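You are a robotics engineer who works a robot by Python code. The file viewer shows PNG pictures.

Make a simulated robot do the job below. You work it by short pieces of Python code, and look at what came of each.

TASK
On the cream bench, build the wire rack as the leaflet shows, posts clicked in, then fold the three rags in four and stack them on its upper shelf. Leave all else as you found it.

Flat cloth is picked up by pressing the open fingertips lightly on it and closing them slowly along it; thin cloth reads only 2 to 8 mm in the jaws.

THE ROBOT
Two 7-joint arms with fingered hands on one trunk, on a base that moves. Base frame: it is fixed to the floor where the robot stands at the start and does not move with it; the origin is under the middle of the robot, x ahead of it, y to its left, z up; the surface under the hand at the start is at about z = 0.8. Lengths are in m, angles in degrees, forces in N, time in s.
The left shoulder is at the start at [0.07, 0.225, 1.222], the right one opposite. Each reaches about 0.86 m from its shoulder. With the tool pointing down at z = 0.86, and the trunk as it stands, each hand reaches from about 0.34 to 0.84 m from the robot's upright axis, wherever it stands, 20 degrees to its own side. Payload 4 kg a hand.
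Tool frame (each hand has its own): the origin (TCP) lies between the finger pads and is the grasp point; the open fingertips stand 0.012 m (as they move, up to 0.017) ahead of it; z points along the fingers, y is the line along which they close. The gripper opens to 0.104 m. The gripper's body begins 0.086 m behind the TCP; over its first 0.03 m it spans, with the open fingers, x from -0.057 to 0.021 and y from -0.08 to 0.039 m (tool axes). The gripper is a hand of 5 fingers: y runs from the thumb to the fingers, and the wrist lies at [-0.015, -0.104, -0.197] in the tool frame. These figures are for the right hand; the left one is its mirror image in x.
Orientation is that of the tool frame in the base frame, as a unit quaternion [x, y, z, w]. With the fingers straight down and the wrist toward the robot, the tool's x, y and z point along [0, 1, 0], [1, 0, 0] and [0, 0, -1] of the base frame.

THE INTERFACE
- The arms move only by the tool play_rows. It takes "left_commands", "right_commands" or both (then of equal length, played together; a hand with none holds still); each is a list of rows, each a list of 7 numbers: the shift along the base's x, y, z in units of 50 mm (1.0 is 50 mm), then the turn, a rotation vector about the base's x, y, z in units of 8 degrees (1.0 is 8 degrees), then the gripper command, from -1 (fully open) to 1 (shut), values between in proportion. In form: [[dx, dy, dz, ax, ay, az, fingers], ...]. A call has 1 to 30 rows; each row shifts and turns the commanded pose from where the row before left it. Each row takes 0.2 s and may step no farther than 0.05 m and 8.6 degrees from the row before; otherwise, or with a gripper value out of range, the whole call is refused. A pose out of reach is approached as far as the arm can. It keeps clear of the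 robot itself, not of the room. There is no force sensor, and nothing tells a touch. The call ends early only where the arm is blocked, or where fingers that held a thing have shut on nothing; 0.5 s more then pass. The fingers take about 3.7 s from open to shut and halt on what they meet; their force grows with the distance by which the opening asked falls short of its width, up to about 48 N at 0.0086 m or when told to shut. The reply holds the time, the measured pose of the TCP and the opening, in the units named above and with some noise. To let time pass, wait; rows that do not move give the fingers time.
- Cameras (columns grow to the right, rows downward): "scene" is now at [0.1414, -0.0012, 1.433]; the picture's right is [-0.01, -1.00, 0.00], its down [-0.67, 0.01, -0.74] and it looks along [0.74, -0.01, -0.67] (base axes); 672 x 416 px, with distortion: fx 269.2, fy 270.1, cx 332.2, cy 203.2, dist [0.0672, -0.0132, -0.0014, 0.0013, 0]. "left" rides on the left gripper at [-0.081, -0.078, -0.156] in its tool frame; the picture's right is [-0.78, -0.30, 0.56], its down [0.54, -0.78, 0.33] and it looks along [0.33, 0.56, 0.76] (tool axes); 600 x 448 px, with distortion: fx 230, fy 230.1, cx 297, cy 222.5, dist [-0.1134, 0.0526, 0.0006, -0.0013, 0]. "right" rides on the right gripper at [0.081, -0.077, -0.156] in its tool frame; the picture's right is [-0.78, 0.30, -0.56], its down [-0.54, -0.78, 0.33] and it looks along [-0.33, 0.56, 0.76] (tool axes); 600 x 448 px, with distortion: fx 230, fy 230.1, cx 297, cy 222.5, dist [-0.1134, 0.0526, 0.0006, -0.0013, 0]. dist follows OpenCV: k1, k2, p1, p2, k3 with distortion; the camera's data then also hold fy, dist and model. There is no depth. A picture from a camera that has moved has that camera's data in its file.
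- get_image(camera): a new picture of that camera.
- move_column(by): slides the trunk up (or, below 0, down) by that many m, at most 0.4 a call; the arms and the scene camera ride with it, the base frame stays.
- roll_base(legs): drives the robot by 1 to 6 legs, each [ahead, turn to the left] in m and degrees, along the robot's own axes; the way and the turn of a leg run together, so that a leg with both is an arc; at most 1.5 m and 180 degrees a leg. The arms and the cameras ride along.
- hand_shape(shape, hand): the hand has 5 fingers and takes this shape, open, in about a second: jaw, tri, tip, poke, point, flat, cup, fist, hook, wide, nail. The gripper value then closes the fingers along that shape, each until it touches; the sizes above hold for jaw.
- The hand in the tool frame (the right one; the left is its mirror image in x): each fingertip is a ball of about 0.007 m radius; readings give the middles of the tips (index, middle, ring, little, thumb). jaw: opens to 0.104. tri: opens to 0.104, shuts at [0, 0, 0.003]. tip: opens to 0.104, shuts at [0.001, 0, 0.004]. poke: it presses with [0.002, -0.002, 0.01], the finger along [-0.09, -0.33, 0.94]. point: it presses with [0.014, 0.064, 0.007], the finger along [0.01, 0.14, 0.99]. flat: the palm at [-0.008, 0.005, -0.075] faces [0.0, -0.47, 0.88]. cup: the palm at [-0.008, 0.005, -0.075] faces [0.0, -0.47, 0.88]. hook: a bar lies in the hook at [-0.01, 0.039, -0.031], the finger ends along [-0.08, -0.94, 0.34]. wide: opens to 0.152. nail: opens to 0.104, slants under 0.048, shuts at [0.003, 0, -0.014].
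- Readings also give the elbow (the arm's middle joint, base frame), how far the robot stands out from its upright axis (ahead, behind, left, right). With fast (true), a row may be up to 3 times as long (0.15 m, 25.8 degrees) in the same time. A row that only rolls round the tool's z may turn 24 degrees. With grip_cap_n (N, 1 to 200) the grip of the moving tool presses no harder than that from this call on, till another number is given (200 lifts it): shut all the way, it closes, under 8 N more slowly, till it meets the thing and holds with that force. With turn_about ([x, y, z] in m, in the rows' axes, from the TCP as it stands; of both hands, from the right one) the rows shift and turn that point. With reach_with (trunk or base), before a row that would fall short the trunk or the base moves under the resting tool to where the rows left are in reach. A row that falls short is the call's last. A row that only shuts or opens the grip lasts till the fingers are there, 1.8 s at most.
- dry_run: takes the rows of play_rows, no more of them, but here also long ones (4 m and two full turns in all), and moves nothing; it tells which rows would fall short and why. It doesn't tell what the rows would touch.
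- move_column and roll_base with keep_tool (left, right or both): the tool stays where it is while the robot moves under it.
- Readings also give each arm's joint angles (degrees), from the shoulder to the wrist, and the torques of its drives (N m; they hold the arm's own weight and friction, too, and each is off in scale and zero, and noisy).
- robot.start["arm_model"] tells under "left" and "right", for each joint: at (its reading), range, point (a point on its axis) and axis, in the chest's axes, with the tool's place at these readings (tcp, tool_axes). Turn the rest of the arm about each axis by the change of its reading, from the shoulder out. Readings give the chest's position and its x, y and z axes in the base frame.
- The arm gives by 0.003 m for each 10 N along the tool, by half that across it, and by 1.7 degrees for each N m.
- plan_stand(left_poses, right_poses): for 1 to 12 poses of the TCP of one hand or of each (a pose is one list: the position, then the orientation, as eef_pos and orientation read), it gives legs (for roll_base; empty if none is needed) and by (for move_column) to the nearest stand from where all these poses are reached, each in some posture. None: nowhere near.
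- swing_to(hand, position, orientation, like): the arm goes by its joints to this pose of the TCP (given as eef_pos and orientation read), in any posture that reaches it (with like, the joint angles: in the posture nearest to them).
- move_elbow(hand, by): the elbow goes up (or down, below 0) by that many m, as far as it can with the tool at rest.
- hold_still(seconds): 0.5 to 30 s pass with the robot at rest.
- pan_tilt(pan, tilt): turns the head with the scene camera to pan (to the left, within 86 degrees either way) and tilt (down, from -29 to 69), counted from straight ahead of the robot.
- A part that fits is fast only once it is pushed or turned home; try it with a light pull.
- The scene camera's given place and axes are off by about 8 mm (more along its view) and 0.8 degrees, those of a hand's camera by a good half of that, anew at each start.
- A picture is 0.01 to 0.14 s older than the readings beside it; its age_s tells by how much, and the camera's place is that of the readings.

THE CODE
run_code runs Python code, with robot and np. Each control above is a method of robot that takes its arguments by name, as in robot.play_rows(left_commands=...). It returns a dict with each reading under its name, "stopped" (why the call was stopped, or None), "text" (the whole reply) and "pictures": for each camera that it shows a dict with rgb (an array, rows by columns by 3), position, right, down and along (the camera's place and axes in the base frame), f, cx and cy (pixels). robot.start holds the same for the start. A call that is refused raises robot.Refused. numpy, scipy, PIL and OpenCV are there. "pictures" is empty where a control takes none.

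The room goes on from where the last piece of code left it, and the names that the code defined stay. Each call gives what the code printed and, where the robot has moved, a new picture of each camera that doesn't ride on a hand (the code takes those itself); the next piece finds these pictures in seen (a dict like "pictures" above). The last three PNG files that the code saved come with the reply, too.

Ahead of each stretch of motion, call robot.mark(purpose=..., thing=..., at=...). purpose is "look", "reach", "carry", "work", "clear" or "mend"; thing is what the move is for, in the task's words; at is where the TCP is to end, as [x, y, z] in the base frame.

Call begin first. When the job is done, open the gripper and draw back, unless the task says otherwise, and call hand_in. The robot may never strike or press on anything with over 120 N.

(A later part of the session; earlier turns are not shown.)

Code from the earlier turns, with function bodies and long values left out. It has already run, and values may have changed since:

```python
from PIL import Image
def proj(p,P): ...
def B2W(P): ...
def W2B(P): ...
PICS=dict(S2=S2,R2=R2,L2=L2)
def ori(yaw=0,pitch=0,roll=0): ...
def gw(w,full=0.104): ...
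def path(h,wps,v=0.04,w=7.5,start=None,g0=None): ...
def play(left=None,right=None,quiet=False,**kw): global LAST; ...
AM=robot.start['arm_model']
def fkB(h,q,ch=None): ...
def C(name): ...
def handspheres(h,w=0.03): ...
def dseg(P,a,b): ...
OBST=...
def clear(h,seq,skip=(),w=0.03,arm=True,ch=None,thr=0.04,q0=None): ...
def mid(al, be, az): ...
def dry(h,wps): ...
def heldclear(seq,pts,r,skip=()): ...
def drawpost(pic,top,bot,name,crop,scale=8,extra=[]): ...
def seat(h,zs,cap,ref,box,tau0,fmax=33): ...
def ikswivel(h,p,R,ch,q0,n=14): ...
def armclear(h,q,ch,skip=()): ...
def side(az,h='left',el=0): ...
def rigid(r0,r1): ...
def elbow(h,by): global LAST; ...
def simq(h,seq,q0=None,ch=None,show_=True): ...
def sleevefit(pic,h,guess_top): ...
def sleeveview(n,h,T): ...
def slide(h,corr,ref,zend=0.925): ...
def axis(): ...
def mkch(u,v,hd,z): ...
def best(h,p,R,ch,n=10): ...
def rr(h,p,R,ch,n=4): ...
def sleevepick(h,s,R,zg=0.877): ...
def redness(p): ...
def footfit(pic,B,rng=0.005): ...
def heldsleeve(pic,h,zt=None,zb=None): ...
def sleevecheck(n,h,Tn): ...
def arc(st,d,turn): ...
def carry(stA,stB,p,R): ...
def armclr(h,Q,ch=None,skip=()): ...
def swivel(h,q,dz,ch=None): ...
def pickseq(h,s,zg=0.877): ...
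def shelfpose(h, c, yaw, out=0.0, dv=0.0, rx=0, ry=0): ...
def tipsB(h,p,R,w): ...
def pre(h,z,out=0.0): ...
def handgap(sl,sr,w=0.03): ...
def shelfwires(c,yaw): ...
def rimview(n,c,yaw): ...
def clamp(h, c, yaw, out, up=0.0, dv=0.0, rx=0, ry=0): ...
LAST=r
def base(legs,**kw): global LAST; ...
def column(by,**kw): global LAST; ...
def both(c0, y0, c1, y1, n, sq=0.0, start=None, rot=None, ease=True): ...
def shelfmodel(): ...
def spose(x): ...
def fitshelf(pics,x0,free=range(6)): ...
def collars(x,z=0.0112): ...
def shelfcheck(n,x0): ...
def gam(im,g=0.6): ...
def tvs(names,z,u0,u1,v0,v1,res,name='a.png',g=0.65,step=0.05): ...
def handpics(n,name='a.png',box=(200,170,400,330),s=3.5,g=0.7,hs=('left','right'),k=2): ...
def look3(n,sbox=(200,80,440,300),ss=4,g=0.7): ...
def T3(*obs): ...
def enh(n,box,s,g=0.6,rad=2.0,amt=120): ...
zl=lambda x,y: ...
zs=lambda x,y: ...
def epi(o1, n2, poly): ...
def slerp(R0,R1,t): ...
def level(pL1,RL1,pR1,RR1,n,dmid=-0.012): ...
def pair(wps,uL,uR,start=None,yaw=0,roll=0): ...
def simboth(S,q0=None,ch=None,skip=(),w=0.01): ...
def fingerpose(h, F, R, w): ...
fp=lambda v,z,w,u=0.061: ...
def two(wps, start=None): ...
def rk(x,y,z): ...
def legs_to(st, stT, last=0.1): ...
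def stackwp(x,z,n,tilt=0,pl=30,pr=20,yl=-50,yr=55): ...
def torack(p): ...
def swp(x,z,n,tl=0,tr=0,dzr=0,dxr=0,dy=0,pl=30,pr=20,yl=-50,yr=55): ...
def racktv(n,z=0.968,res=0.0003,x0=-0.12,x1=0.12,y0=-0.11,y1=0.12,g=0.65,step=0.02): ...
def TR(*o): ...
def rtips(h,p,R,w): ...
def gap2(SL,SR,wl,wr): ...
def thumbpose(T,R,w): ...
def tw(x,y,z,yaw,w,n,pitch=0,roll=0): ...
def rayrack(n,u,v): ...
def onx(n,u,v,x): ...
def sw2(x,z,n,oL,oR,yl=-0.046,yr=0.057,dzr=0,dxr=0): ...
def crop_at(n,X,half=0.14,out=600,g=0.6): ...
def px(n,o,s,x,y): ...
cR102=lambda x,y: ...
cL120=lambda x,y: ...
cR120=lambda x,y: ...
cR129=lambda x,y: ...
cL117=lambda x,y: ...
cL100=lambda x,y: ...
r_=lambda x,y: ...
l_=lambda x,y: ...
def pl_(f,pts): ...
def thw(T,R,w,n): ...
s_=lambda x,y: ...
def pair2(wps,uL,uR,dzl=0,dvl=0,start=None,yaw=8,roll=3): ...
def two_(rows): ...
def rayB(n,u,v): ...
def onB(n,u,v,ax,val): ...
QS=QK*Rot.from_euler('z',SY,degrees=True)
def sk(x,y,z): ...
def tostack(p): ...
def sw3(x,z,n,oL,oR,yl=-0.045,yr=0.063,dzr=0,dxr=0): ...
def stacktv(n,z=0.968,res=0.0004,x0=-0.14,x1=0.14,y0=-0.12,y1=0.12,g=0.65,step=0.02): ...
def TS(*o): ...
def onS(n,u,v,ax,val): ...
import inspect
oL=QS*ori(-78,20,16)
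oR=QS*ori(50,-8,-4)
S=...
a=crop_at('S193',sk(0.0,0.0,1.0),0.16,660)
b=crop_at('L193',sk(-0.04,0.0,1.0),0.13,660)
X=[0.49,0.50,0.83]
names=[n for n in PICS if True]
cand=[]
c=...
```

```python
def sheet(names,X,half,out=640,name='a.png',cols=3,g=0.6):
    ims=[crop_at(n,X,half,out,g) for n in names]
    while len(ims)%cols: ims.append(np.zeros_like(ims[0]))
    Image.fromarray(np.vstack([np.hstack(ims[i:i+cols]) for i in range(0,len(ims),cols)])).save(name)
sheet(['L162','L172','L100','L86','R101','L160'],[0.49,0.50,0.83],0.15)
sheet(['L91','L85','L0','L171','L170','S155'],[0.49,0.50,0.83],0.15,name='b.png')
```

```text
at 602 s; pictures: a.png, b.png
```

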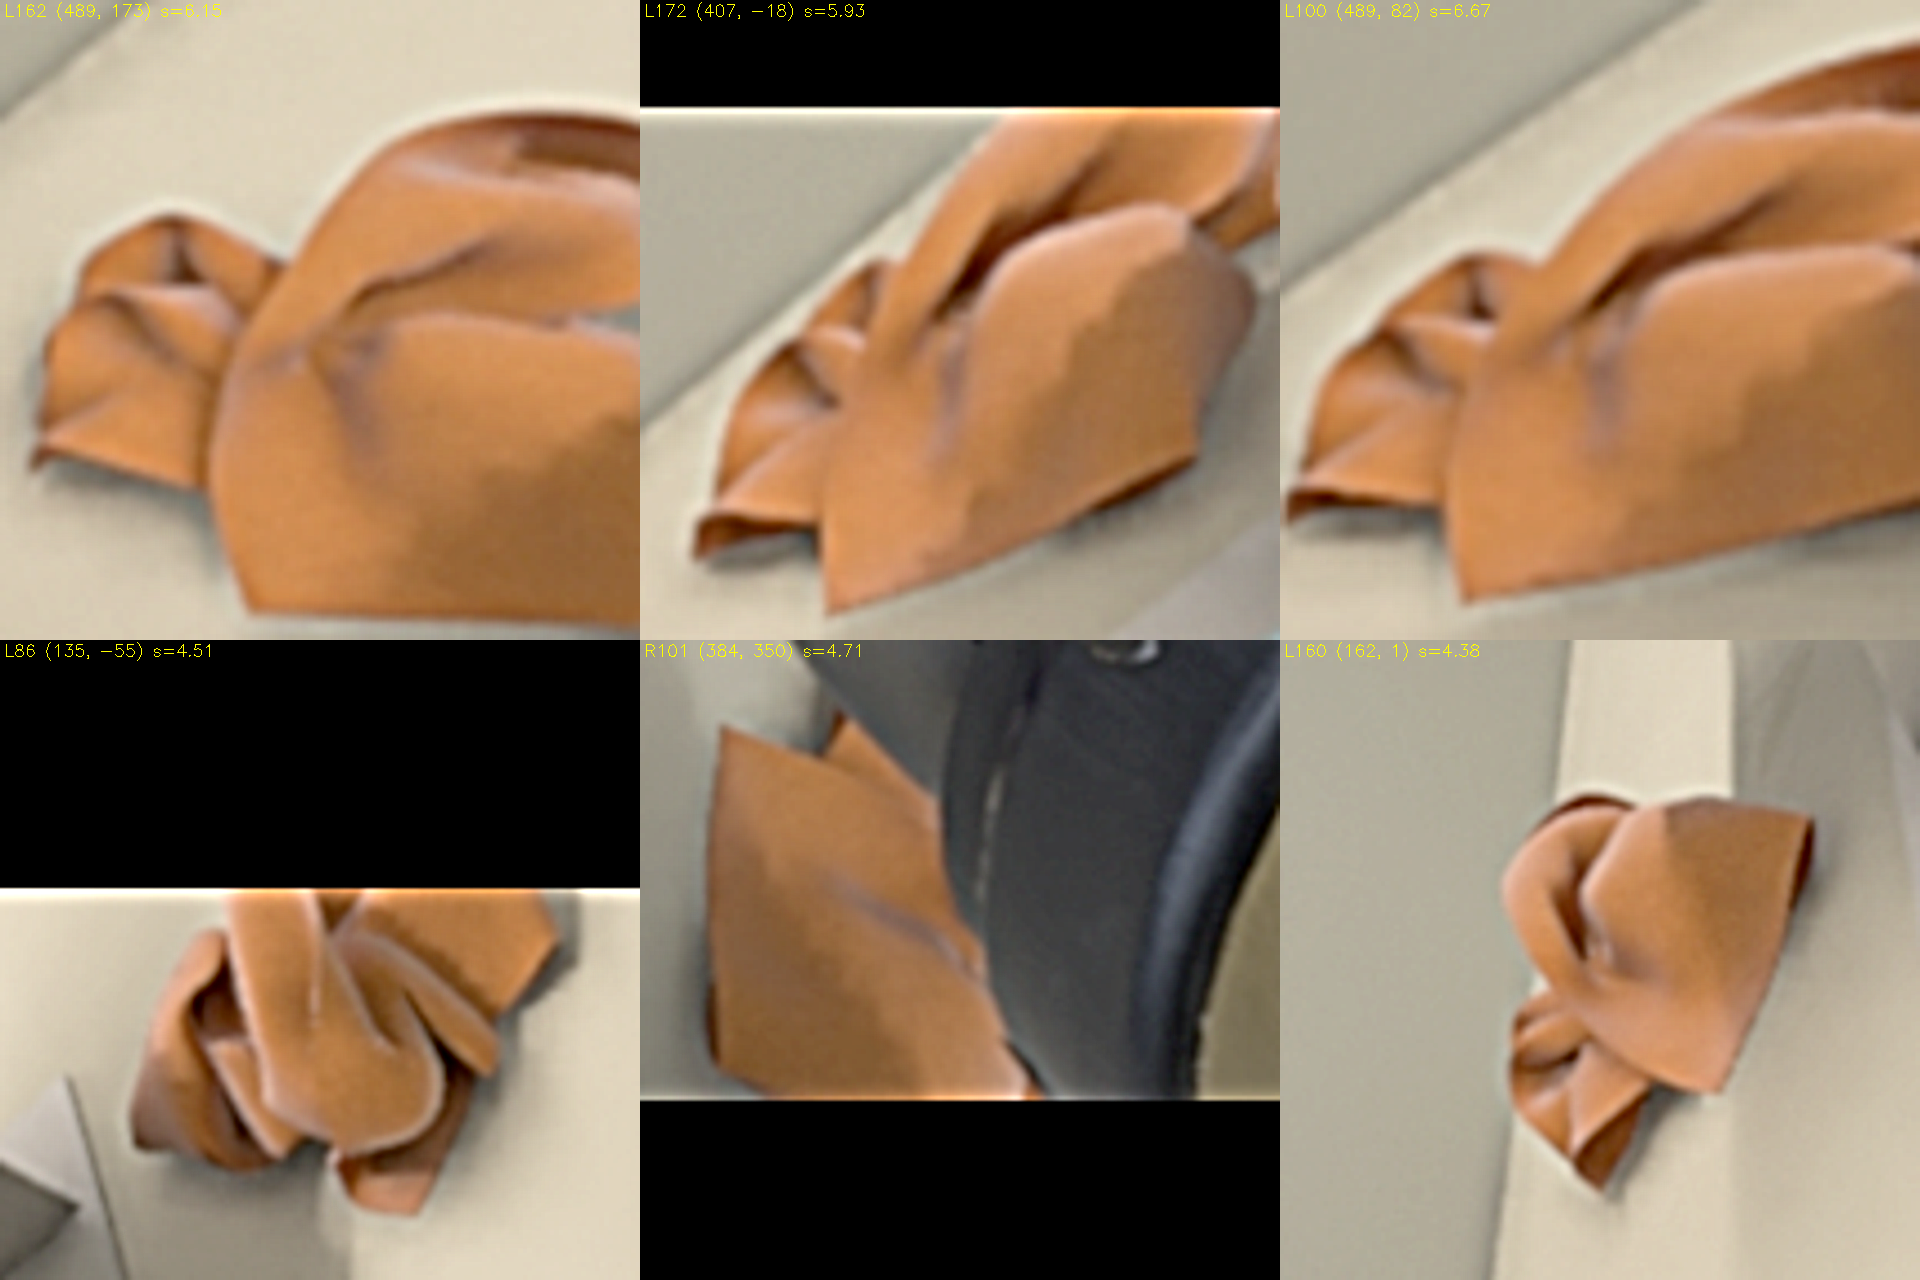

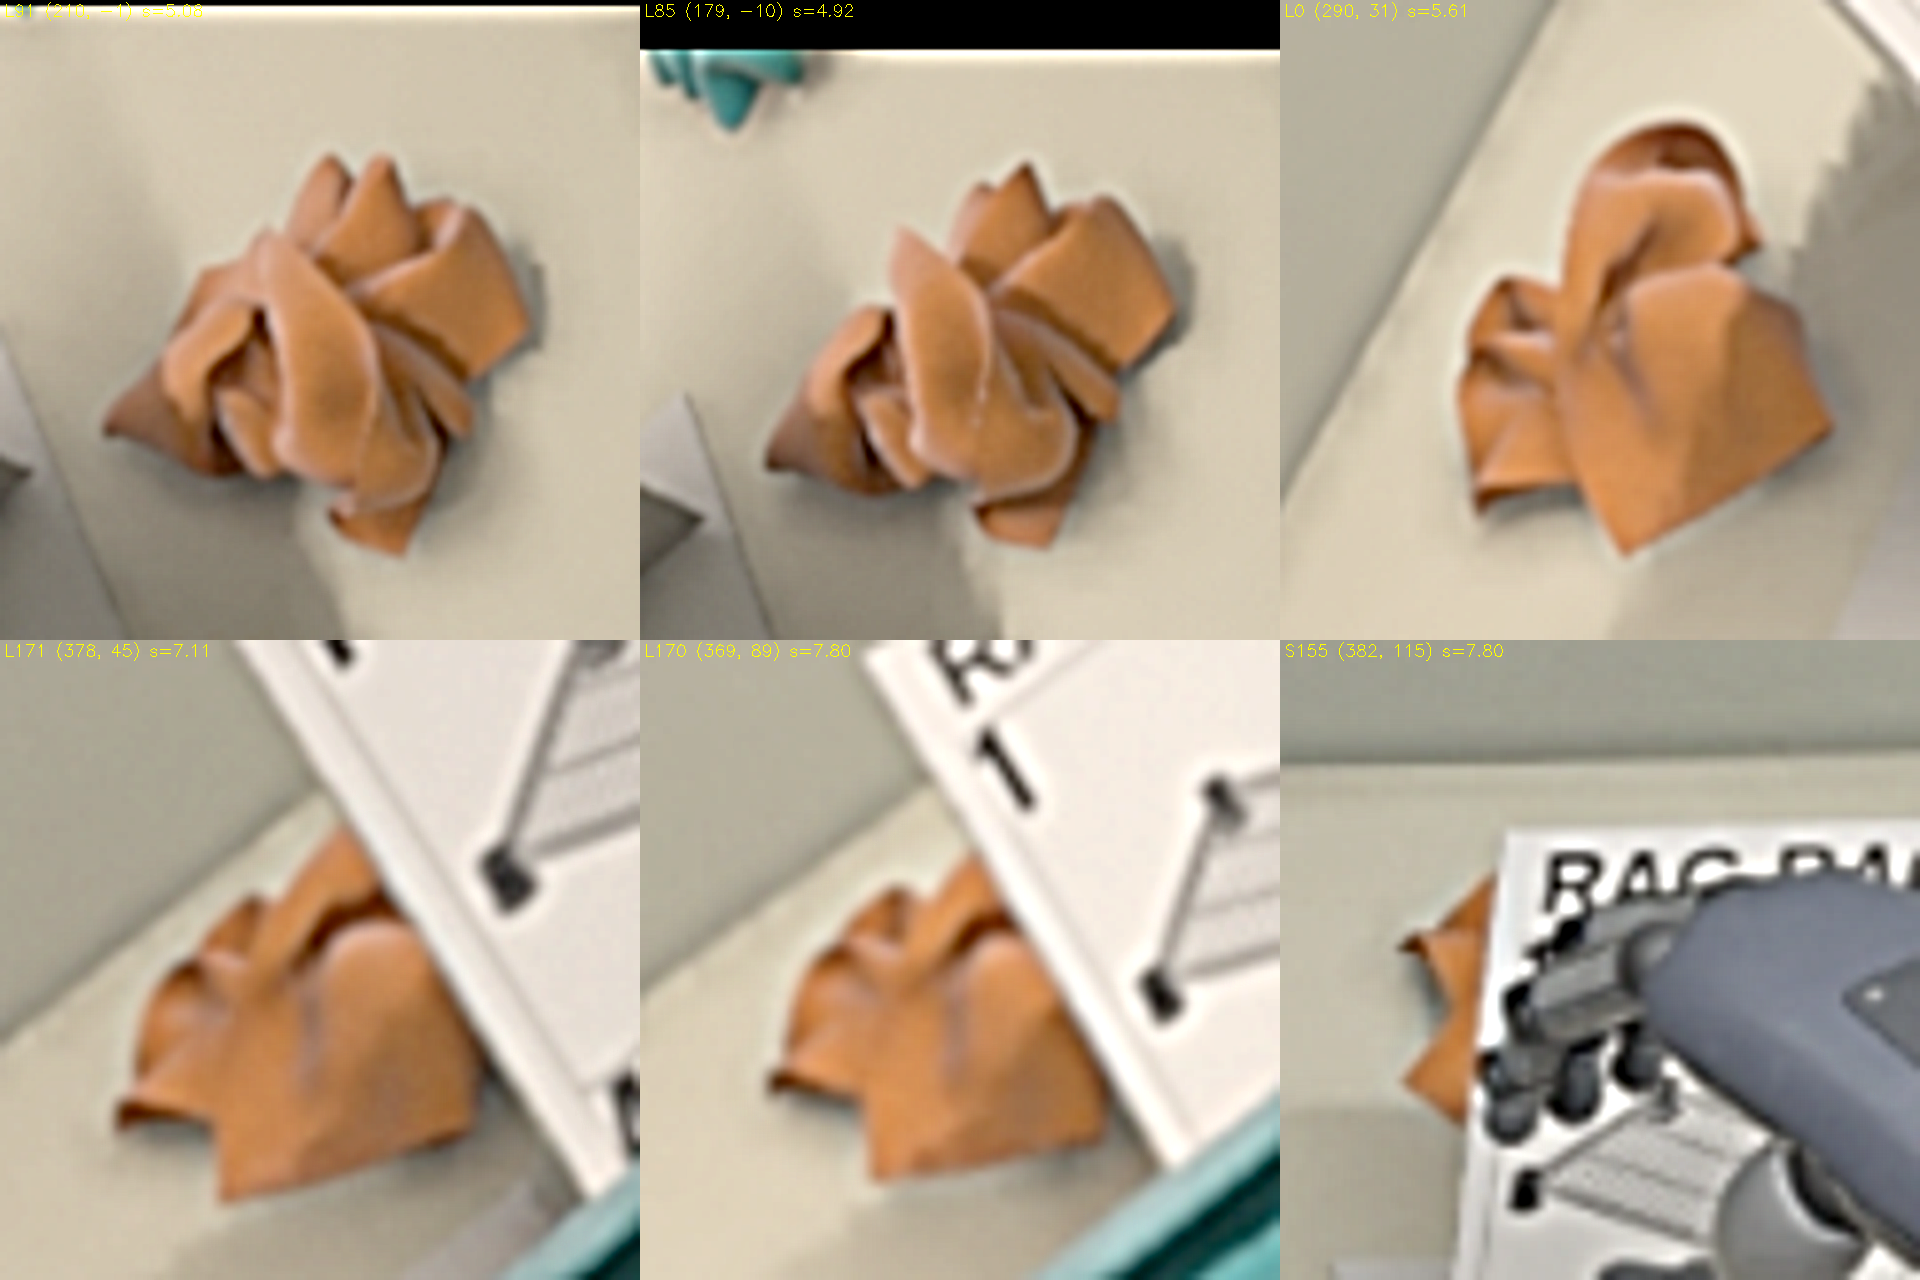

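```python
cb={'L162':(489,173,6.15,0,0),'L172':(407,-18,5.93,640,0),'L100':(489,82,6.67,1280,0),'R101':(384,350,4.71,640,640),'L160':(162,1,4.38,1280,640),'L0':(290,31,5.61,1280,0),'L171':(378,45,7.11,0,640),'S155':(382,115,7.8,1280,640),'L91':(210,-1,5.08,0,0),'L85':(179,-10,4.92,640,0)}
def cp(n,x,y): a=cb[n]; return (n,a[0]+(x-a[3])/a[2],a[1]+(y-a[4])/a[2])
print('A',T3(cp('L162',250,612),cp('L172',828,613),cp('L160',1720,1090),cp('L0',1625,553),cp('R101',722,727),cp('L100',1465,603)))
print('B',T3(cp('L172',1197,458),cp('L160',1812,818),cp('L0',1833,428),cp('R101',715,1065),cp('L91',105,430)))
print('C',T3(cp('L162',32,468),cp('L172',695,558),cp('L160',1603,1192),cp('L0',1478,515)))
```

```text
A (array([0.4024, 0.4623, 0.8003]), [[-0.1, -0.3], [0.2, -0.1], [-0.1, -0.6], [-0.3, 0.5], [-1.0, -0.2], [-0.2, -0.4]])
B (array([0.4562, 0.3948, 0.8106]), [[-0.9, -0.3], [-0.3, 0.3], [-0.1, -0.2], [-0.8, -0.9], [-0.4, 0.9]])
C (array([0.4125, 0.5367, 0.8059]), [[-0.2, -0.4], [0.1, 0.2], [-0.3, -0.3], [0.2, 0.5]])
at 602 s; pictures: none, as the robot has not moved
```

```python
im1=enh('L162',(500,200,600,285),10); im2=enh('L160',(200,25,295,135),850/110)
Image.fromarray(np.hstack([im1[:850],im2[:850]])).save('a.png'); print(im1.shape,im2.shape)
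```

```text
(850, 1000, 3) (850, 734, 3)
at 602 s; pictures: a.png
```

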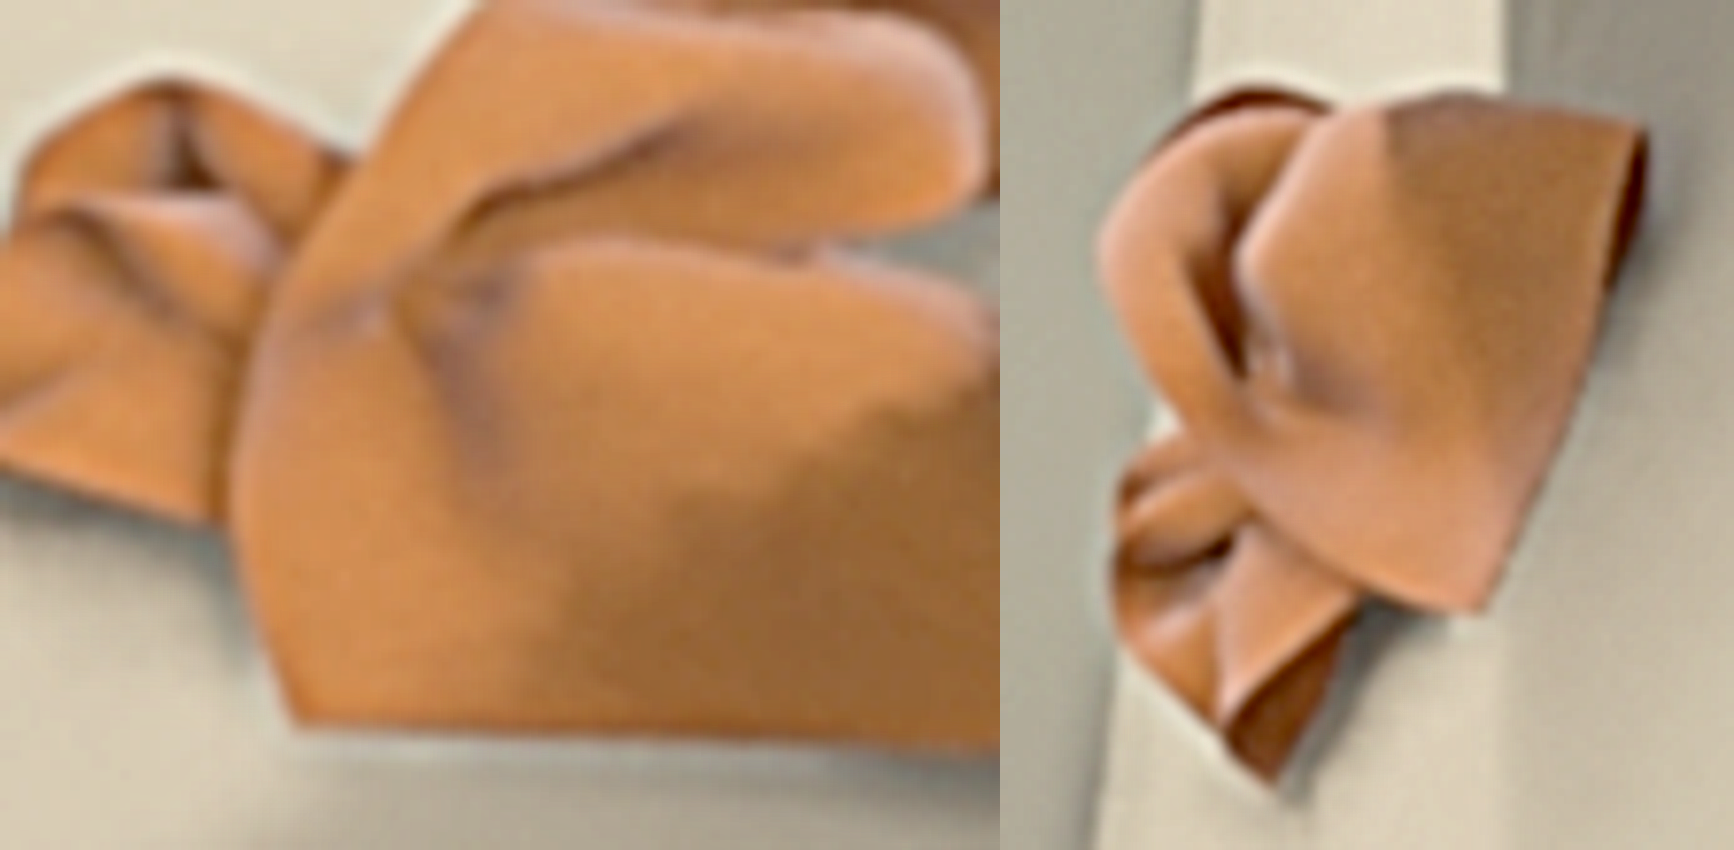

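```python
def pdist(q,poly):
    poly=np.array(poly,float); a,b=poly[:-1],poly[1:]; t=np.clip(((q-a)*(b-a)).sum(1)/((b-a)**2).sum(1),0,1); return np.linalg.norm(a+(b-a)*t[:,None]-q,axis=1).min()
def curve3(n,pts,others,zr=(0.795,0.90)):
    out=[]
    for (x,y) in pts:
        o,d=rayB(n,x,y); bb=None
        for z in np.arange(zr[0],zr[1],0.0005):
            X=o+d*(z-o[2])/d[2]; e=[pdist(proj(C(m),B2W(X)[None])[0],pl) for m,pl in others.items()]
            s=np.sum(np.square(e))
            if bb is None or s<bb[0]: bb=(s,X,np.round(e,1))
        out.append(bb[1]); print(bb[1].round(4),bb[2])
    return np.array(out)
s2=850/110
H162=[(500+x/10,200+y/10) for x,y in [(297,722),(270,660),(248,600),(235,530),(233,470),(245,390),(275,295),(330,200),(400,100),(480,5)]]
H160=[(200+(x-1000)/s2,25+y/s2) for x,y in [(1485,610),(1420,603),(1355,585),(1300,555),(1255,510),(1215,460),(1165,395),(1120,320),(1100,250)]]
H101=[cp('R101',*q)[1:] for q in [(722,727),(770,745),(820,760),(880,790),(935,825)]]
H0=[cp('L0',*q)[1:] for q in [(1625,553),(1600,515),(1575,470),(1558,400),(1558,330),(1565,250),(1585,185)]]
H172=[cp('L172',*q)[1:] for q in [(828,613),(822,540),(830,460),(850,380),(890,280),(940,195),(1000,120)]]
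HEM2=curve3('L162',H162,{'L160':H160,'L0':H0,'L172':H172})
print(np.linalg.norm(np.diff(HEM2,axis=0),axis=1).cumsum().round(3))
print(curve3('L162',H162[:5],{'R101':H101}))
```

```text
[0.4029 0.4625 0.7995] [0.7 0.5 0.4]
[0.4113 0.4725 0.8015] [0.1 0.4 0.3]
[0.4193 0.4814 0.805 ] [0.1 0.3 0.4]
[0.4299 0.4906 0.8095] [0.6 0.3 1. ]
[0.4313 0.4887 0.8295] [1.9 0.  0.4]
[0.4424 0.493  0.8405] [0.7 0.3 0.5]
[0.4584 0.4979 0.8505] [0.2 0.4 0.1]
[0.4741 0.4984 0.863 ] [0.2 0.5 0.2]
[0.4953 0.5016 0.8695] [0.2 0.4 0.3]
[0.5247 0.5107 0.864 ] [3.2 0.3 7.6]
[0.013 0.026 0.04  0.06  0.077 0.096 0.116 0.139 0.17 ]
[0.4011 0.4606 0.8035] [0.2]
[0.4104 0.4715 0.8035] [0.]
[0.4178 0.4799 0.808 ] [0.]
[0.424  0.4844 0.821 ] [0.]
[0.4311 0.4885 0.83  ] [0.]
[[0.4011 0.4606 0.8035]
 [0.4104 0.4715 0.8035]
 [0.4178 0.4799 0.808 ]
 [0.424  0.4844 0.821 ]
 [0.4311 0.4885 0.83  ]]
at 602 s; pictures: none, as the robot has not moved
```

```python
print(list(OBST)); print(axis()); print(AM['left']['range'])
```

```text
['leaflet', 'wall', 'bench', 'postFR', 'postNR', 'postNL', 'postFL', 'rack', 'bin']
(np.float64(0.8229164561158943), np.float64(-0.3052100199103194), np.float64(-20.999999999999996))
[[-66.0, 170.0], [-23.0, 147.0], [-147.0, 147.0], [2.0, 144.0], [-164.0, 164.0], [-115.0, 115.0], [-172.0, 172.0]]
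at 602 s; pictures: none, as the robot has not moved
```

```python
T=np.array([0.430,0.474,0.8085])
for st in [(0.32,-0.21,-45,1.297),(0.29,-0.21,-38,1.297),(0.27,-0.20,-30,1.297),(0.32,-0.21,-45,1.22),(0.29,-0.21,-38,1.22)]:
    ch=mkch(*st); print(st)
    for yaw,pitch,roll in [(-75,38,0),(-90,38,0),(-100,35,0),(-90,38,10),(-90,25,0)]:
        R=ori(yaw,pitch,roll); p=thumbpose(T,R,0.03)
        Sx=handspheres('left',0.03); P=p+R.apply(Sx[:,:3])
        print('  ',yaw,pitch,roll,best('left',p,R,ch),{n:round(float((f(P)-Sx[:,3]).min()),3) for n,f in OBST.items() if n in('leaflet','wall','bench')})
```

```text
(0.32, -0.21, -45, 1.297)
   -75 38 0 (array([  50.,   56., -107.,   56.,   56.,   47.,   26.]), 40, array([0.14, 0.29, 1.16]), ('bench', 0.071)) {'leaflet': 0.096, 'wall': 0.143, 'bench': 0.001}
   -90 38 0 (array([  55.,   47., -123.,   35.,   49.,   66.,   40.]), 24, array([0.19, 0.29, 1.15]), ('bench', 0.071)) {'leaflet': 0.137, 'wall': 0.136, 'bench': 0.001}
   -100 35 0 (array([  51.,   35., -140.,    8.,   57.,   82.,   51.]), 6, array([0.23, 0.27, 1.11]), ('bench', 0.081)) {'leaflet': 0.157, 'wall': 0.105, 'bench': 0.001}
   -90 38 10 (array([  52.,   54., -112.,   51.,   50.,   53.,   23.]), 35, array([0.15, 0.29, 1.16]), ('bench', 0.071)) {'leaflet': 0.116, 'wall': 0.154, 'bench': 0.001}
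   -90 25 0 (array([  27.,   47.,  -38.,   48.,  136.,  -50., -101.]), 28, array([0.14, 0.25, 1.1 ]), ('bench', 0.111)) {'leaflet': 0.11, 'wall': 0.136, 'bench': 0.001}
(0.29, -0.21, -38, 1.297)
   -75 38 0 (array([  57.,   43., -114.,   48.,   56.,   44.,   30.]), 33, array([0.12, 0.28, 1.15]), ('bench', 0.071)) {'leaflet': 0.096, 'wall': 0.143, 'bench': 0.001}
   -90 38 0 (array([  55.,   30., -125.,   18.,   46.,   67.,   49.]), 16, array([0.19, 0.26, 1.12]), ('bench', 0.071)) {'leaflet': 0.137, 'wall': 0.136, 'bench': 0.001}
   -100 35 0 None {'leaflet': 0.157, 'wall': 0.105, 'bench': 0.001}
   -90 38 10 (array([  58.,   40., -118.,   42.,   50.,   52.,   28.]), 29, array([0.14, 0.28, 1.15]), ('bench', 0.071)) {'leaflet': 0.116, 'wall': 0.154, 'bench': 0.001}
   -90 25 0 (array([  41.,   34.,  -45.,   36.,  129.,  -52., -100.]), 34, array([0.14, 0.24, 1.09]), ('bench', 0.111)) {'leaflet': 0.11, 'wall': 0.136, 'bench': 0.001}
(0.27, -0.2, -30, 1.297)
   -75 38 0 (array([  35.,   23.,  -34.,   39.,  133.,  -42., -108.]), 31, array([0.11, 0.2 , 1.05]), ('bench', 0.071)) {'leaflet': 0.096, 'wall': 0.143, 'bench': 0.001}
   -90 38 0 None {'leaflet': 0.137, 'wall': 0.136, 'bench': 0.001}
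   -100 35 0 None {'leaflet': 0.157, 'wall': 0.105, 'bench': 0.001}
   -90 38 10 (array([  39.,   21.,  -35.,   32.,  133.,  -51., -120.]), 30, array([0.13, 0.21, 1.06]), ('bench', 0.071)) {'leaflet': 0.116, 'wall': 0.154, 'bench': 0.001}
   -90 25 0 (array([  54.,   19.,  -68.,   19.,  146.,  -54., -108.]), 17, array([0.16, 0.24, 1.11]), ('bench', 0.111)) {'leaflet': 0.11, 'wall': 0.136, 'bench': 0.001}
(0.32, -0.21, -45, 1.22)
   -75 38 0 (array([  62.,   67., -111.,   73.,   55.,   38.,   25.]), 36, array([0.09, 0.3 , 1.15]), ('bench', 0.071)) {'leaflet': 0.096, 'wall': 0.143, 'bench': 0.001}
   -90 38 0 (array([  19.,   52.,  -25.,   58.,  144.,  -54., -103.]), 20, array([0.1 , 0.24, 1.03]), ('bench', 0.071)) {'leaflet': 0.137, 'wall': 0.136, 'bench': 0.001}
   -100 35 0 (array([  31.,   51.,  -36.,   48.,  143.,  -66., -105.]), 21, array([0.13, 0.26, 1.04]), ('bench', 0.081)) {'leaflet': 0.157, 'wall': 0.105, 'bench': 0.001}
   -90 38 10 (array([   8.,   47.,   -9.,   69.,  132.,  -45., -102.]), 32, array([0.08, 0.2 , 1.  ]), ('bench', 0.071)) {'leaflet': 0.116, 'wall': 0.154, 'bench': 0.001}
   -90 25 0 (array([ 28.,  59., -41.,  65., 137., -44., -89.]), 27, array([0.09, 0.26, 1.06]), ('bench', 0.111)) {'leaflet': 0.11, 'wall': 0.136, 'bench': 0.001}
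(0.29, -0.21, -38, 1.22)
   -75 38 0 (array([ 22.,  41., -25.,  67., 127., -34., -88.]), 37, array([0.06, 0.2 , 0.99]), ('bench', 0.071)) {'leaflet': 0.096, 'wall': 0.143, 'bench': 0.001}
   -90 38 0 (array([  34.,   41.,  -36.,   51.,  137.,  -54., -100.]), 27, array([0.09, 0.24, 1.02]), ('bench', 0.071)) {'leaflet': 0.137, 'wall': 0.136, 'bench': 0.001}
   -100 35 0 (array([  44.,   38.,  -43.,   37.,  135.,  -68., -104.]), 29, array([0.13, 0.26, 1.04]), ('bench', 0.081)) {'leaflet': 0.157, 'wall': 0.105, 'bench': 0.001}
   -90 38 10 (array([  25.,   42.,  -28.,   63.,  131.,  -42., -102.]), 33, array([0.07, 0.21, 1.  ]), ('bench', 0.071)) {'leaflet': 0.116, 'wall': 0.154, 'bench': 0.001}
   -90 25 0 (array([ 42.,  46., -50.,  57., 128., -46., -85.]), 36, array([0.09, 0.26, 1.05]), ('bench', 0.111)) {'leaflet': 0.11, 'wall': 0.136, 'bench': 0.001}
at 602 s; pictures: none, as the robot has not moved
```

```python
HC162=[(500+x/10,200+y/10) for x,y in [(0,460),(70,482),(140,503),(205,522)]]
HC160=[(200+(x-1000)/s2,25+y/s2) for x,y in [(1225,735),(1245,700),(1290,655),(1355,598)]]
HC0=[cp('L0',*q)[1:] for q in [(1478,490),(1520,487),(1578,482)]]
HC172=[cp('L172',*q)[1:] for q in [(700,520),(730,512),(775,520),(815,525)]]
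HC=curve3('L162',HC162,{'L160':HC160,'L0':HC0,'L172':HC172})
H1162=[(500+x/10,200+y/10) for x,y in [(400,727),(550,735),(700,740),(850,745),(990,748)]]
H1160=[(200+(x-1000)/s2,25+y/s2) for x,y in [(1485,610),(1530,510),(1575,400),(1600,300),(1618,210),(1638,130)]]
H1101=[cp('R101',*q)[1:] for q in [(722,727),(713,800),(708,880),(712,980),(718,1060)]]
H1172=[cp('L172',*q)[1:] for q in [(828,613),(930,577),(1030,530),(1120,485),(1197,455)]]
HEM1=curve3('L162',H1162,{'L160':H1160,'R101':H1101,'L172':H1172})
def allq(h,p,R,ch):
    lo,hi=np.array(AM[h]['range']).T; s=ikswivel(h,np.array(p,float),R,ch,LAST[h+'_joint angles'],10)
    s=[q for q in s if q[5]<0]
    if not s: return None
    m=[np.minimum(q-lo,hi-q).min() for q in s]; i=int(np.argmax(m)); return s[i].round(0),round(m[i]),fkB(h,s[i],ch)[2][3].round(2),armclear(h,s[i],ch)
for st in [(0.31,-0.225,-48,1.297),(0.31,-0.225,-48,1.24),(0.31,-0.225,-48,1.19),(0.30,-0.225,-38,1.19)]:
    ch=mkch(*st); print(st)
    for yaw,pitch,roll in [(-100,40,12),(-105,35,12),(-92,40,12)]:
        R=ori(yaw,pitch,roll); p=thumbpose(T,R,0.03)
        print('  ',yaw,pitch,roll,allq('left',p,R,ch))
print(LAST['stands out'],LAST['trunk travel left (down, up)'])
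```

```text
[0.4175 0.5244 0.82  ] [0.2 0.4 0. ]
[0.4208 0.5131 0.8175] [0.1 0.4 0. ]
[0.4247 0.5031 0.814 ] [0.1 0.3 0.3]
[0.4284 0.4946 0.8105] [0.2 0.1 0.4]
[0.4102 0.4518 0.801 ] [0.9 0.9 0.1]
[0.4203 0.4382 0.802 ] [0.9 1.  0.3]
[0.4293 0.4262 0.804 ] [1.1 0.7 0.8]
[0.4366 0.415  0.8075] [1.1 0.7 0.6]
[0.4432 0.4062 0.81  ] [0.6 0.6 0.5]
(0.31, -0.225, -48, 1.297)
   -100 40 12 (array([  25.,   41.,  -22.,   30.,  143.,  -68., -127.]), 21, array([0.17, 0.23, 1.07]), ('bench', 0.064))
   -105 35 12 (array([  29.,   42.,  -28.,   29.,  140.,  -69., -126.]), 24, array([0.18, 0.24, 1.09]), ('bench', 0.08))
   -92 40 12 (array([  15.,   41.,  -14.,   45.,  144.,  -55., -124.]), 20, array([0.14, 0.2 , 1.06]), ('bench', 0.064))
(0.31, -0.225, -48, 1.24)
   -100 40 12 (array([  17.,   48.,  -18.,   51.,  144.,  -59., -117.]), 20, array([0.11, 0.22, 1.03]), ('bench', 0.064))
   -105 35 12 (array([  23.,   51.,  -28.,   49.,  143.,  -61., -116.]), 21, array([0.12, 0.24, 1.05]), ('bench', 0.08))
   -92 40 12 (array([   8.,   47.,  -10.,   61.,  140.,  -48., -113.]), 24, array([0.1 , 0.2 , 1.02]), ('bench', 0.064))
(0.31, -0.225, -48, 1.19)
   -100 40 12 (array([  13.,   53.,  -14.,   62.,  143.,  -55., -109.]), 21, array([0.09, 0.22, 1.  ]), ('bench', 0.064))
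   -105 35 12 (array([  20.,   58.,  -27.,   60.,  145.,  -57., -110.]), 19, array([0.09, 0.24, 1.02]), ('bench', 0.08))
   -92 40 12 (array([   4.,   48.,   -1.,   71.,  130.,  -47., -101.]), 34, array([0.08, 0.19, 0.97]), ('bench', 0.064))
(0.3, -0.225, -38, 1.19)
   -100 40 12 (array([  33.,   44.,  -33.,   54.,  138.,  -56., -108.]), 26, array([0.09, 0.22, 0.99]), ('bench', 0.064))
   -105 35 12 (array([  39.,   44.,  -40.,   51.,  136.,  -59., -107.]), 28, array([0.1 , 0.24, 1.01]), ('bench', 0.08))
   -92 40 12 (array([  26.,   44.,  -26.,   63.,  134.,  -45., -102.]), 30, array([0.07, 0.2 , 0.98]), ('bench', 0.064))
[0.65, 0.27, 0.54, 0.31] [-0.934, 0.006]
at 602 s; pictures: none, as the robot has not moved
```

```python
print(T3(('L162',500+232/10,200+528/10),('L160',200+360/s2,25+590/s2),cp('L172',822,526),cp('L0',1580,482),cp('R101',822,759),cp('L100',1447,506)))
names=['R101','R105','R168','R169','L161','L118','L123','L122','L124','L127','L116','L117']
sheet(names[:6],[0.425,0.485,0.812],0.06); sheet(names[6:],[0.425,0.485,0.812],0.06,name='b.png')
```

```text
(array([0.4277, 0.4908, 0.8116]), [[-0.9, 0.2], [-0.0, -0.4], [0.1, -0.7], [-0.3, -0.1], [-1.8, 0.5], [-0.3, -0.3]])
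at 602 s; pictures: a.png, b.png
```

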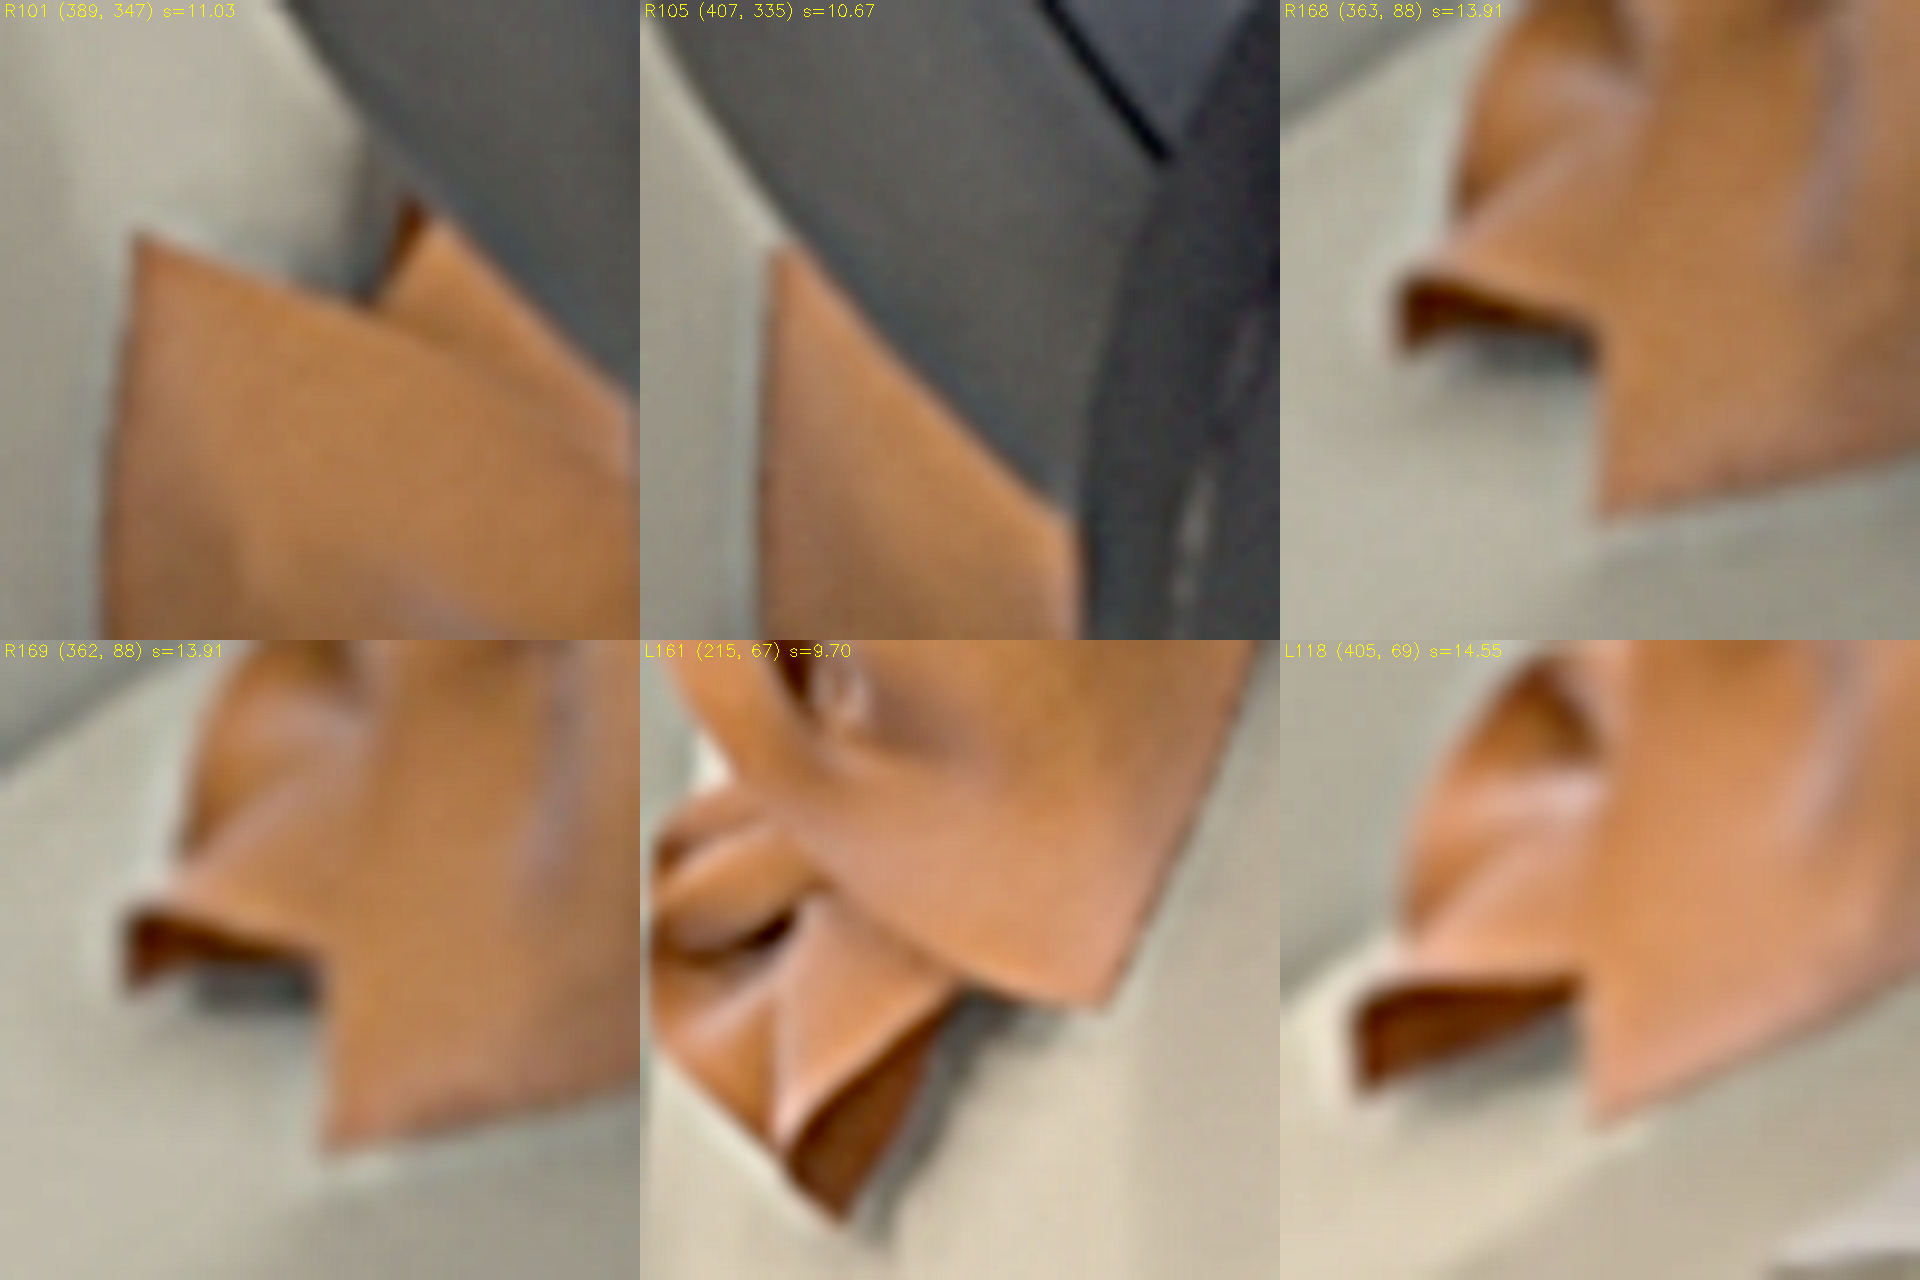

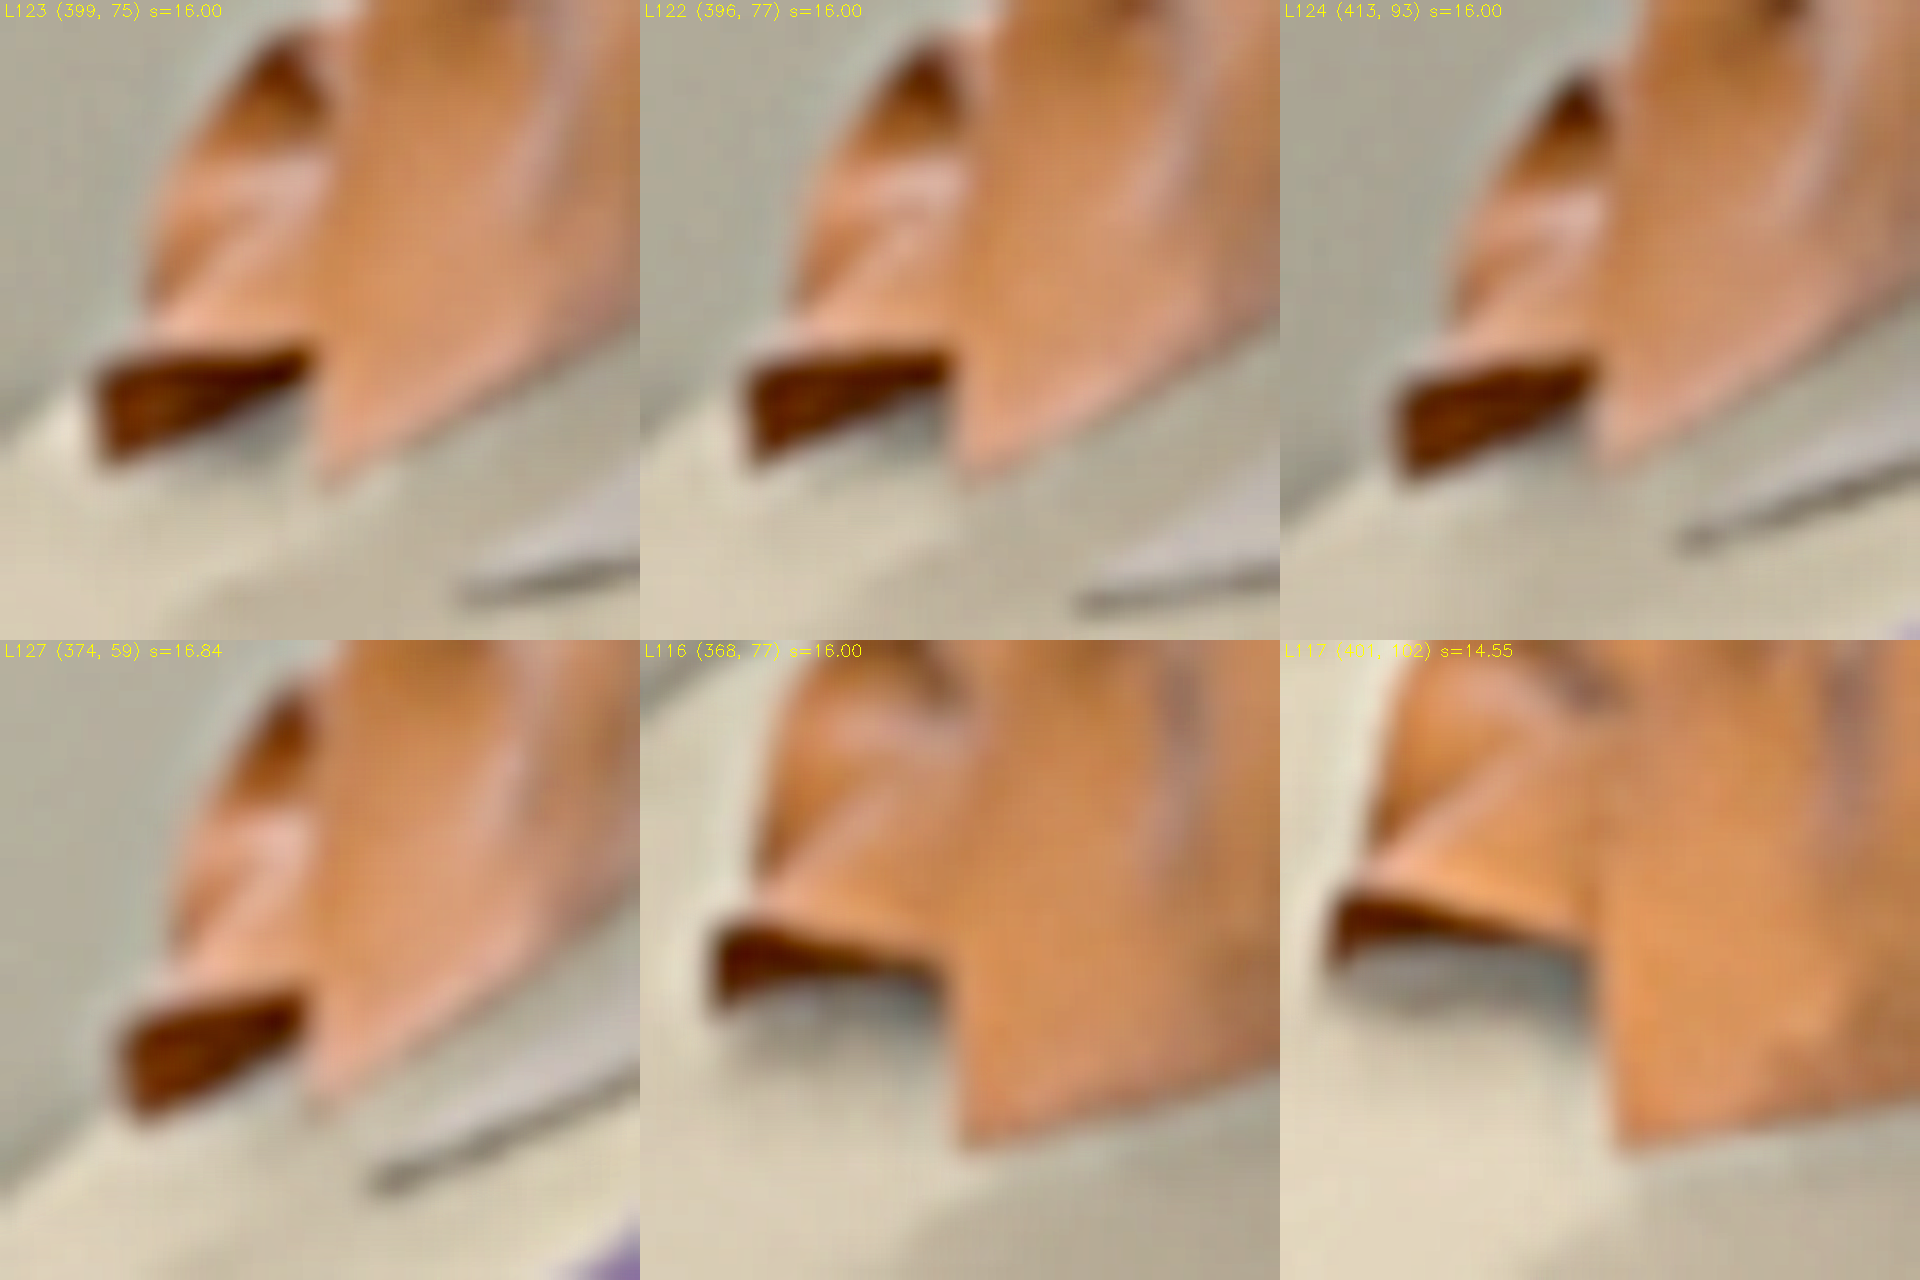

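```python
pA=np.array([0.426,0.465,0.810])
for st in [(0.27,-0.22,-30,1.297),(0.27,-0.22,-22,1.297),(0.29,-0.22,-36,1.297),(0.25,-0.21,-15,1.297)]:
    ch=mkch(*st); print(st)
    for yaw,pitch,roll in [(-80,3,6),(-70,3,6),(-88,3,6)]:
        R=ori(yaw,pitch,roll); Sx=handspheres('left',0.03); P=pA+R.apply(Sx[:,:3])
        print('  ',yaw,pitch,roll,allq('left',pA,R,ch),{n:round(float((f(P)-Sx[:,3]).min()),3) for n,f in OBST.items() if n in('leaflet',)})
print(LAST['left_fingertips'],LAST['right_fingertips'])
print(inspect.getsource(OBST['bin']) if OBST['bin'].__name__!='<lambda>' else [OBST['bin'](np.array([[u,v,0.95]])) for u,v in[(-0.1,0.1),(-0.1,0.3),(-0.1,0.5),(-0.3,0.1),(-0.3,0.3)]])
```

```text
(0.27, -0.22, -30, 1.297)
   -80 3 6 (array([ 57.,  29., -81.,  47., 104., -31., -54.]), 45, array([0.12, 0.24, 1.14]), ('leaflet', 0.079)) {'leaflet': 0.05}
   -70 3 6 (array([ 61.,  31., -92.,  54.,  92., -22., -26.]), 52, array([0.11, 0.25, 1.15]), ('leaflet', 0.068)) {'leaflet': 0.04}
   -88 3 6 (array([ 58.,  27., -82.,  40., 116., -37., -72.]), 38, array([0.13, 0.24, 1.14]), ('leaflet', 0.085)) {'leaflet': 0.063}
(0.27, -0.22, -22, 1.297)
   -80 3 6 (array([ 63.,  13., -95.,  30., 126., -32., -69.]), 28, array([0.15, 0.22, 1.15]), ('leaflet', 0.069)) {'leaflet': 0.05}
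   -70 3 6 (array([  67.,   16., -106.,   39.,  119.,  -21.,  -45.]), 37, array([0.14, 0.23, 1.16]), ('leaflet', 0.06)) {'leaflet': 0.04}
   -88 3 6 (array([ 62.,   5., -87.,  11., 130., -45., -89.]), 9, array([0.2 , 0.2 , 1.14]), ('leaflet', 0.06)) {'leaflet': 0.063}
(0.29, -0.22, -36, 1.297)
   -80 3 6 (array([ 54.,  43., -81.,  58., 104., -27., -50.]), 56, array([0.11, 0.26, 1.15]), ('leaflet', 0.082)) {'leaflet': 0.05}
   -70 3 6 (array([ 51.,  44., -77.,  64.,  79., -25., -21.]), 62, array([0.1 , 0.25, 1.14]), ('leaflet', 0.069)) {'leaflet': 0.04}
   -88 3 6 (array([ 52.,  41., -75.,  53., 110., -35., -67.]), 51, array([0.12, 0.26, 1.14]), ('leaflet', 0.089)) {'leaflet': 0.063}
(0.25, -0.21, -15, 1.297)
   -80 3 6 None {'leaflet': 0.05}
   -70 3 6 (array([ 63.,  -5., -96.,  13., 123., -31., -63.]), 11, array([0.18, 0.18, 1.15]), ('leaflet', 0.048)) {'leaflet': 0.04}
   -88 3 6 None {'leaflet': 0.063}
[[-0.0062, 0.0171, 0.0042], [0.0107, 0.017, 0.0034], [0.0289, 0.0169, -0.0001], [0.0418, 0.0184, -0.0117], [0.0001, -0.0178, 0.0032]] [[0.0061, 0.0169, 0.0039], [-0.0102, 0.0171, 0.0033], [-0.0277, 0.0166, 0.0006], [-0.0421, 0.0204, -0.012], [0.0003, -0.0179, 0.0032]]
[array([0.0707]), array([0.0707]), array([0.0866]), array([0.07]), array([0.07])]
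at 602 s; pictures: none, as the robot has not moved
```

```python
def relpose(st,ahead,left,z,yaw,pitch,roll):
    a=np.radians(st[2]); f=np.array([-np.sin(a),np.cos(a)]); l=np.array([-np.cos(a),-np.sin(a)]); q=np.array(st[:2])+f*ahead+l*left
    return np.array([q[0],q[1],z]),ori(st[2]+yaw,pitch,roll)
st=axis(); chz=1.439
pLc,RLc=relpose(st,0.50,0.29,chz-0.165,-42,10,6); pRc,RRc=relpose(st,0.44,-0.24,chz-0.17,5,20,25)
print(pLc,pRc)
SL=path('left',[dict(p=sk(-0.092,-0.053,1.04),n=2,g=gw(0.026)),dict(p=sk(-0.10,-0.05,1.10),R=QS*ori(-72,16,14),n=2),dict(p=pLc,R=RLc,n=7,g=gw(0.027))])
SR=path('right',[dict(p=sk(-0.094,0.063,1.04),n=2,g=gw(0.026)),dict(p=sk(-0.06,0.06,1.10),R=QS*ori(46,-4,-2),n=2),dict(p=pRc,R=RRc,n=11,g=gw(0.03))])
S={'left':SL,'right':SR}; Q=simboth(S,w=0.03); print(Q['left'].round(0)[::2],Q['right'].round(0)[::2])
Sout=S
```

```text
[0.7314 0.2655 1.274 ] [1.2047 0.0196 1.269 ]
q end [ 58.  81. -53. 119.  87. -50.  -6.] max step 17.0 min margin 21.0 joint 4 err 0.0 elbow [0.36 0.02 1.41]
arm clearance {}
clearance (m,row,sphere of 84): {} q end 
q end [ 59.  95. -71. 140.  41. -26.  74.] max step 11.0 min margin 4.0 joint 4 err 0.0 elbow [ 1.37 -0.44  1.45]
arm clearance {}
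clearance (m,row,sphere of 84): {'postFL': (0.0395, 0, 2)} q end 
gap 0.026 11 15
[[ 40.  50. -79. 100.  94. -13. -63.]
 [ 43.  55. -77. 107.  83. -16. -48.]
 [ 43.  57. -68. 116.  63. -30. -20.]
 [ 46.  65. -63. 121.  67. -34. -13.]
 [ 50.  73. -59. 123.  75. -39.  -9.]
 [ 55.  79. -55. 121.  84. -46.  -7.]] [[ 65.  -1. -92.  54.  59. -46.  13.]
 [ 69.   1. -91.  60.  61. -51.  14.]
 [ 72.  11. -88.  76.  59. -54.  23.]
 [ 70.  26. -84.  96.  52. -55.  36.]
 [ 67.  40. -80. 111.  47. -54.  46.]
 [ 64.  54. -76. 123.  44. -51.  54.]
 [ 61.  69. -72. 132.  43. -44.  62.]
 [ 59.  86. -70. 139.  42. -33.  70.]]
at 602 s; pictures: none, as the robot has not moved
```

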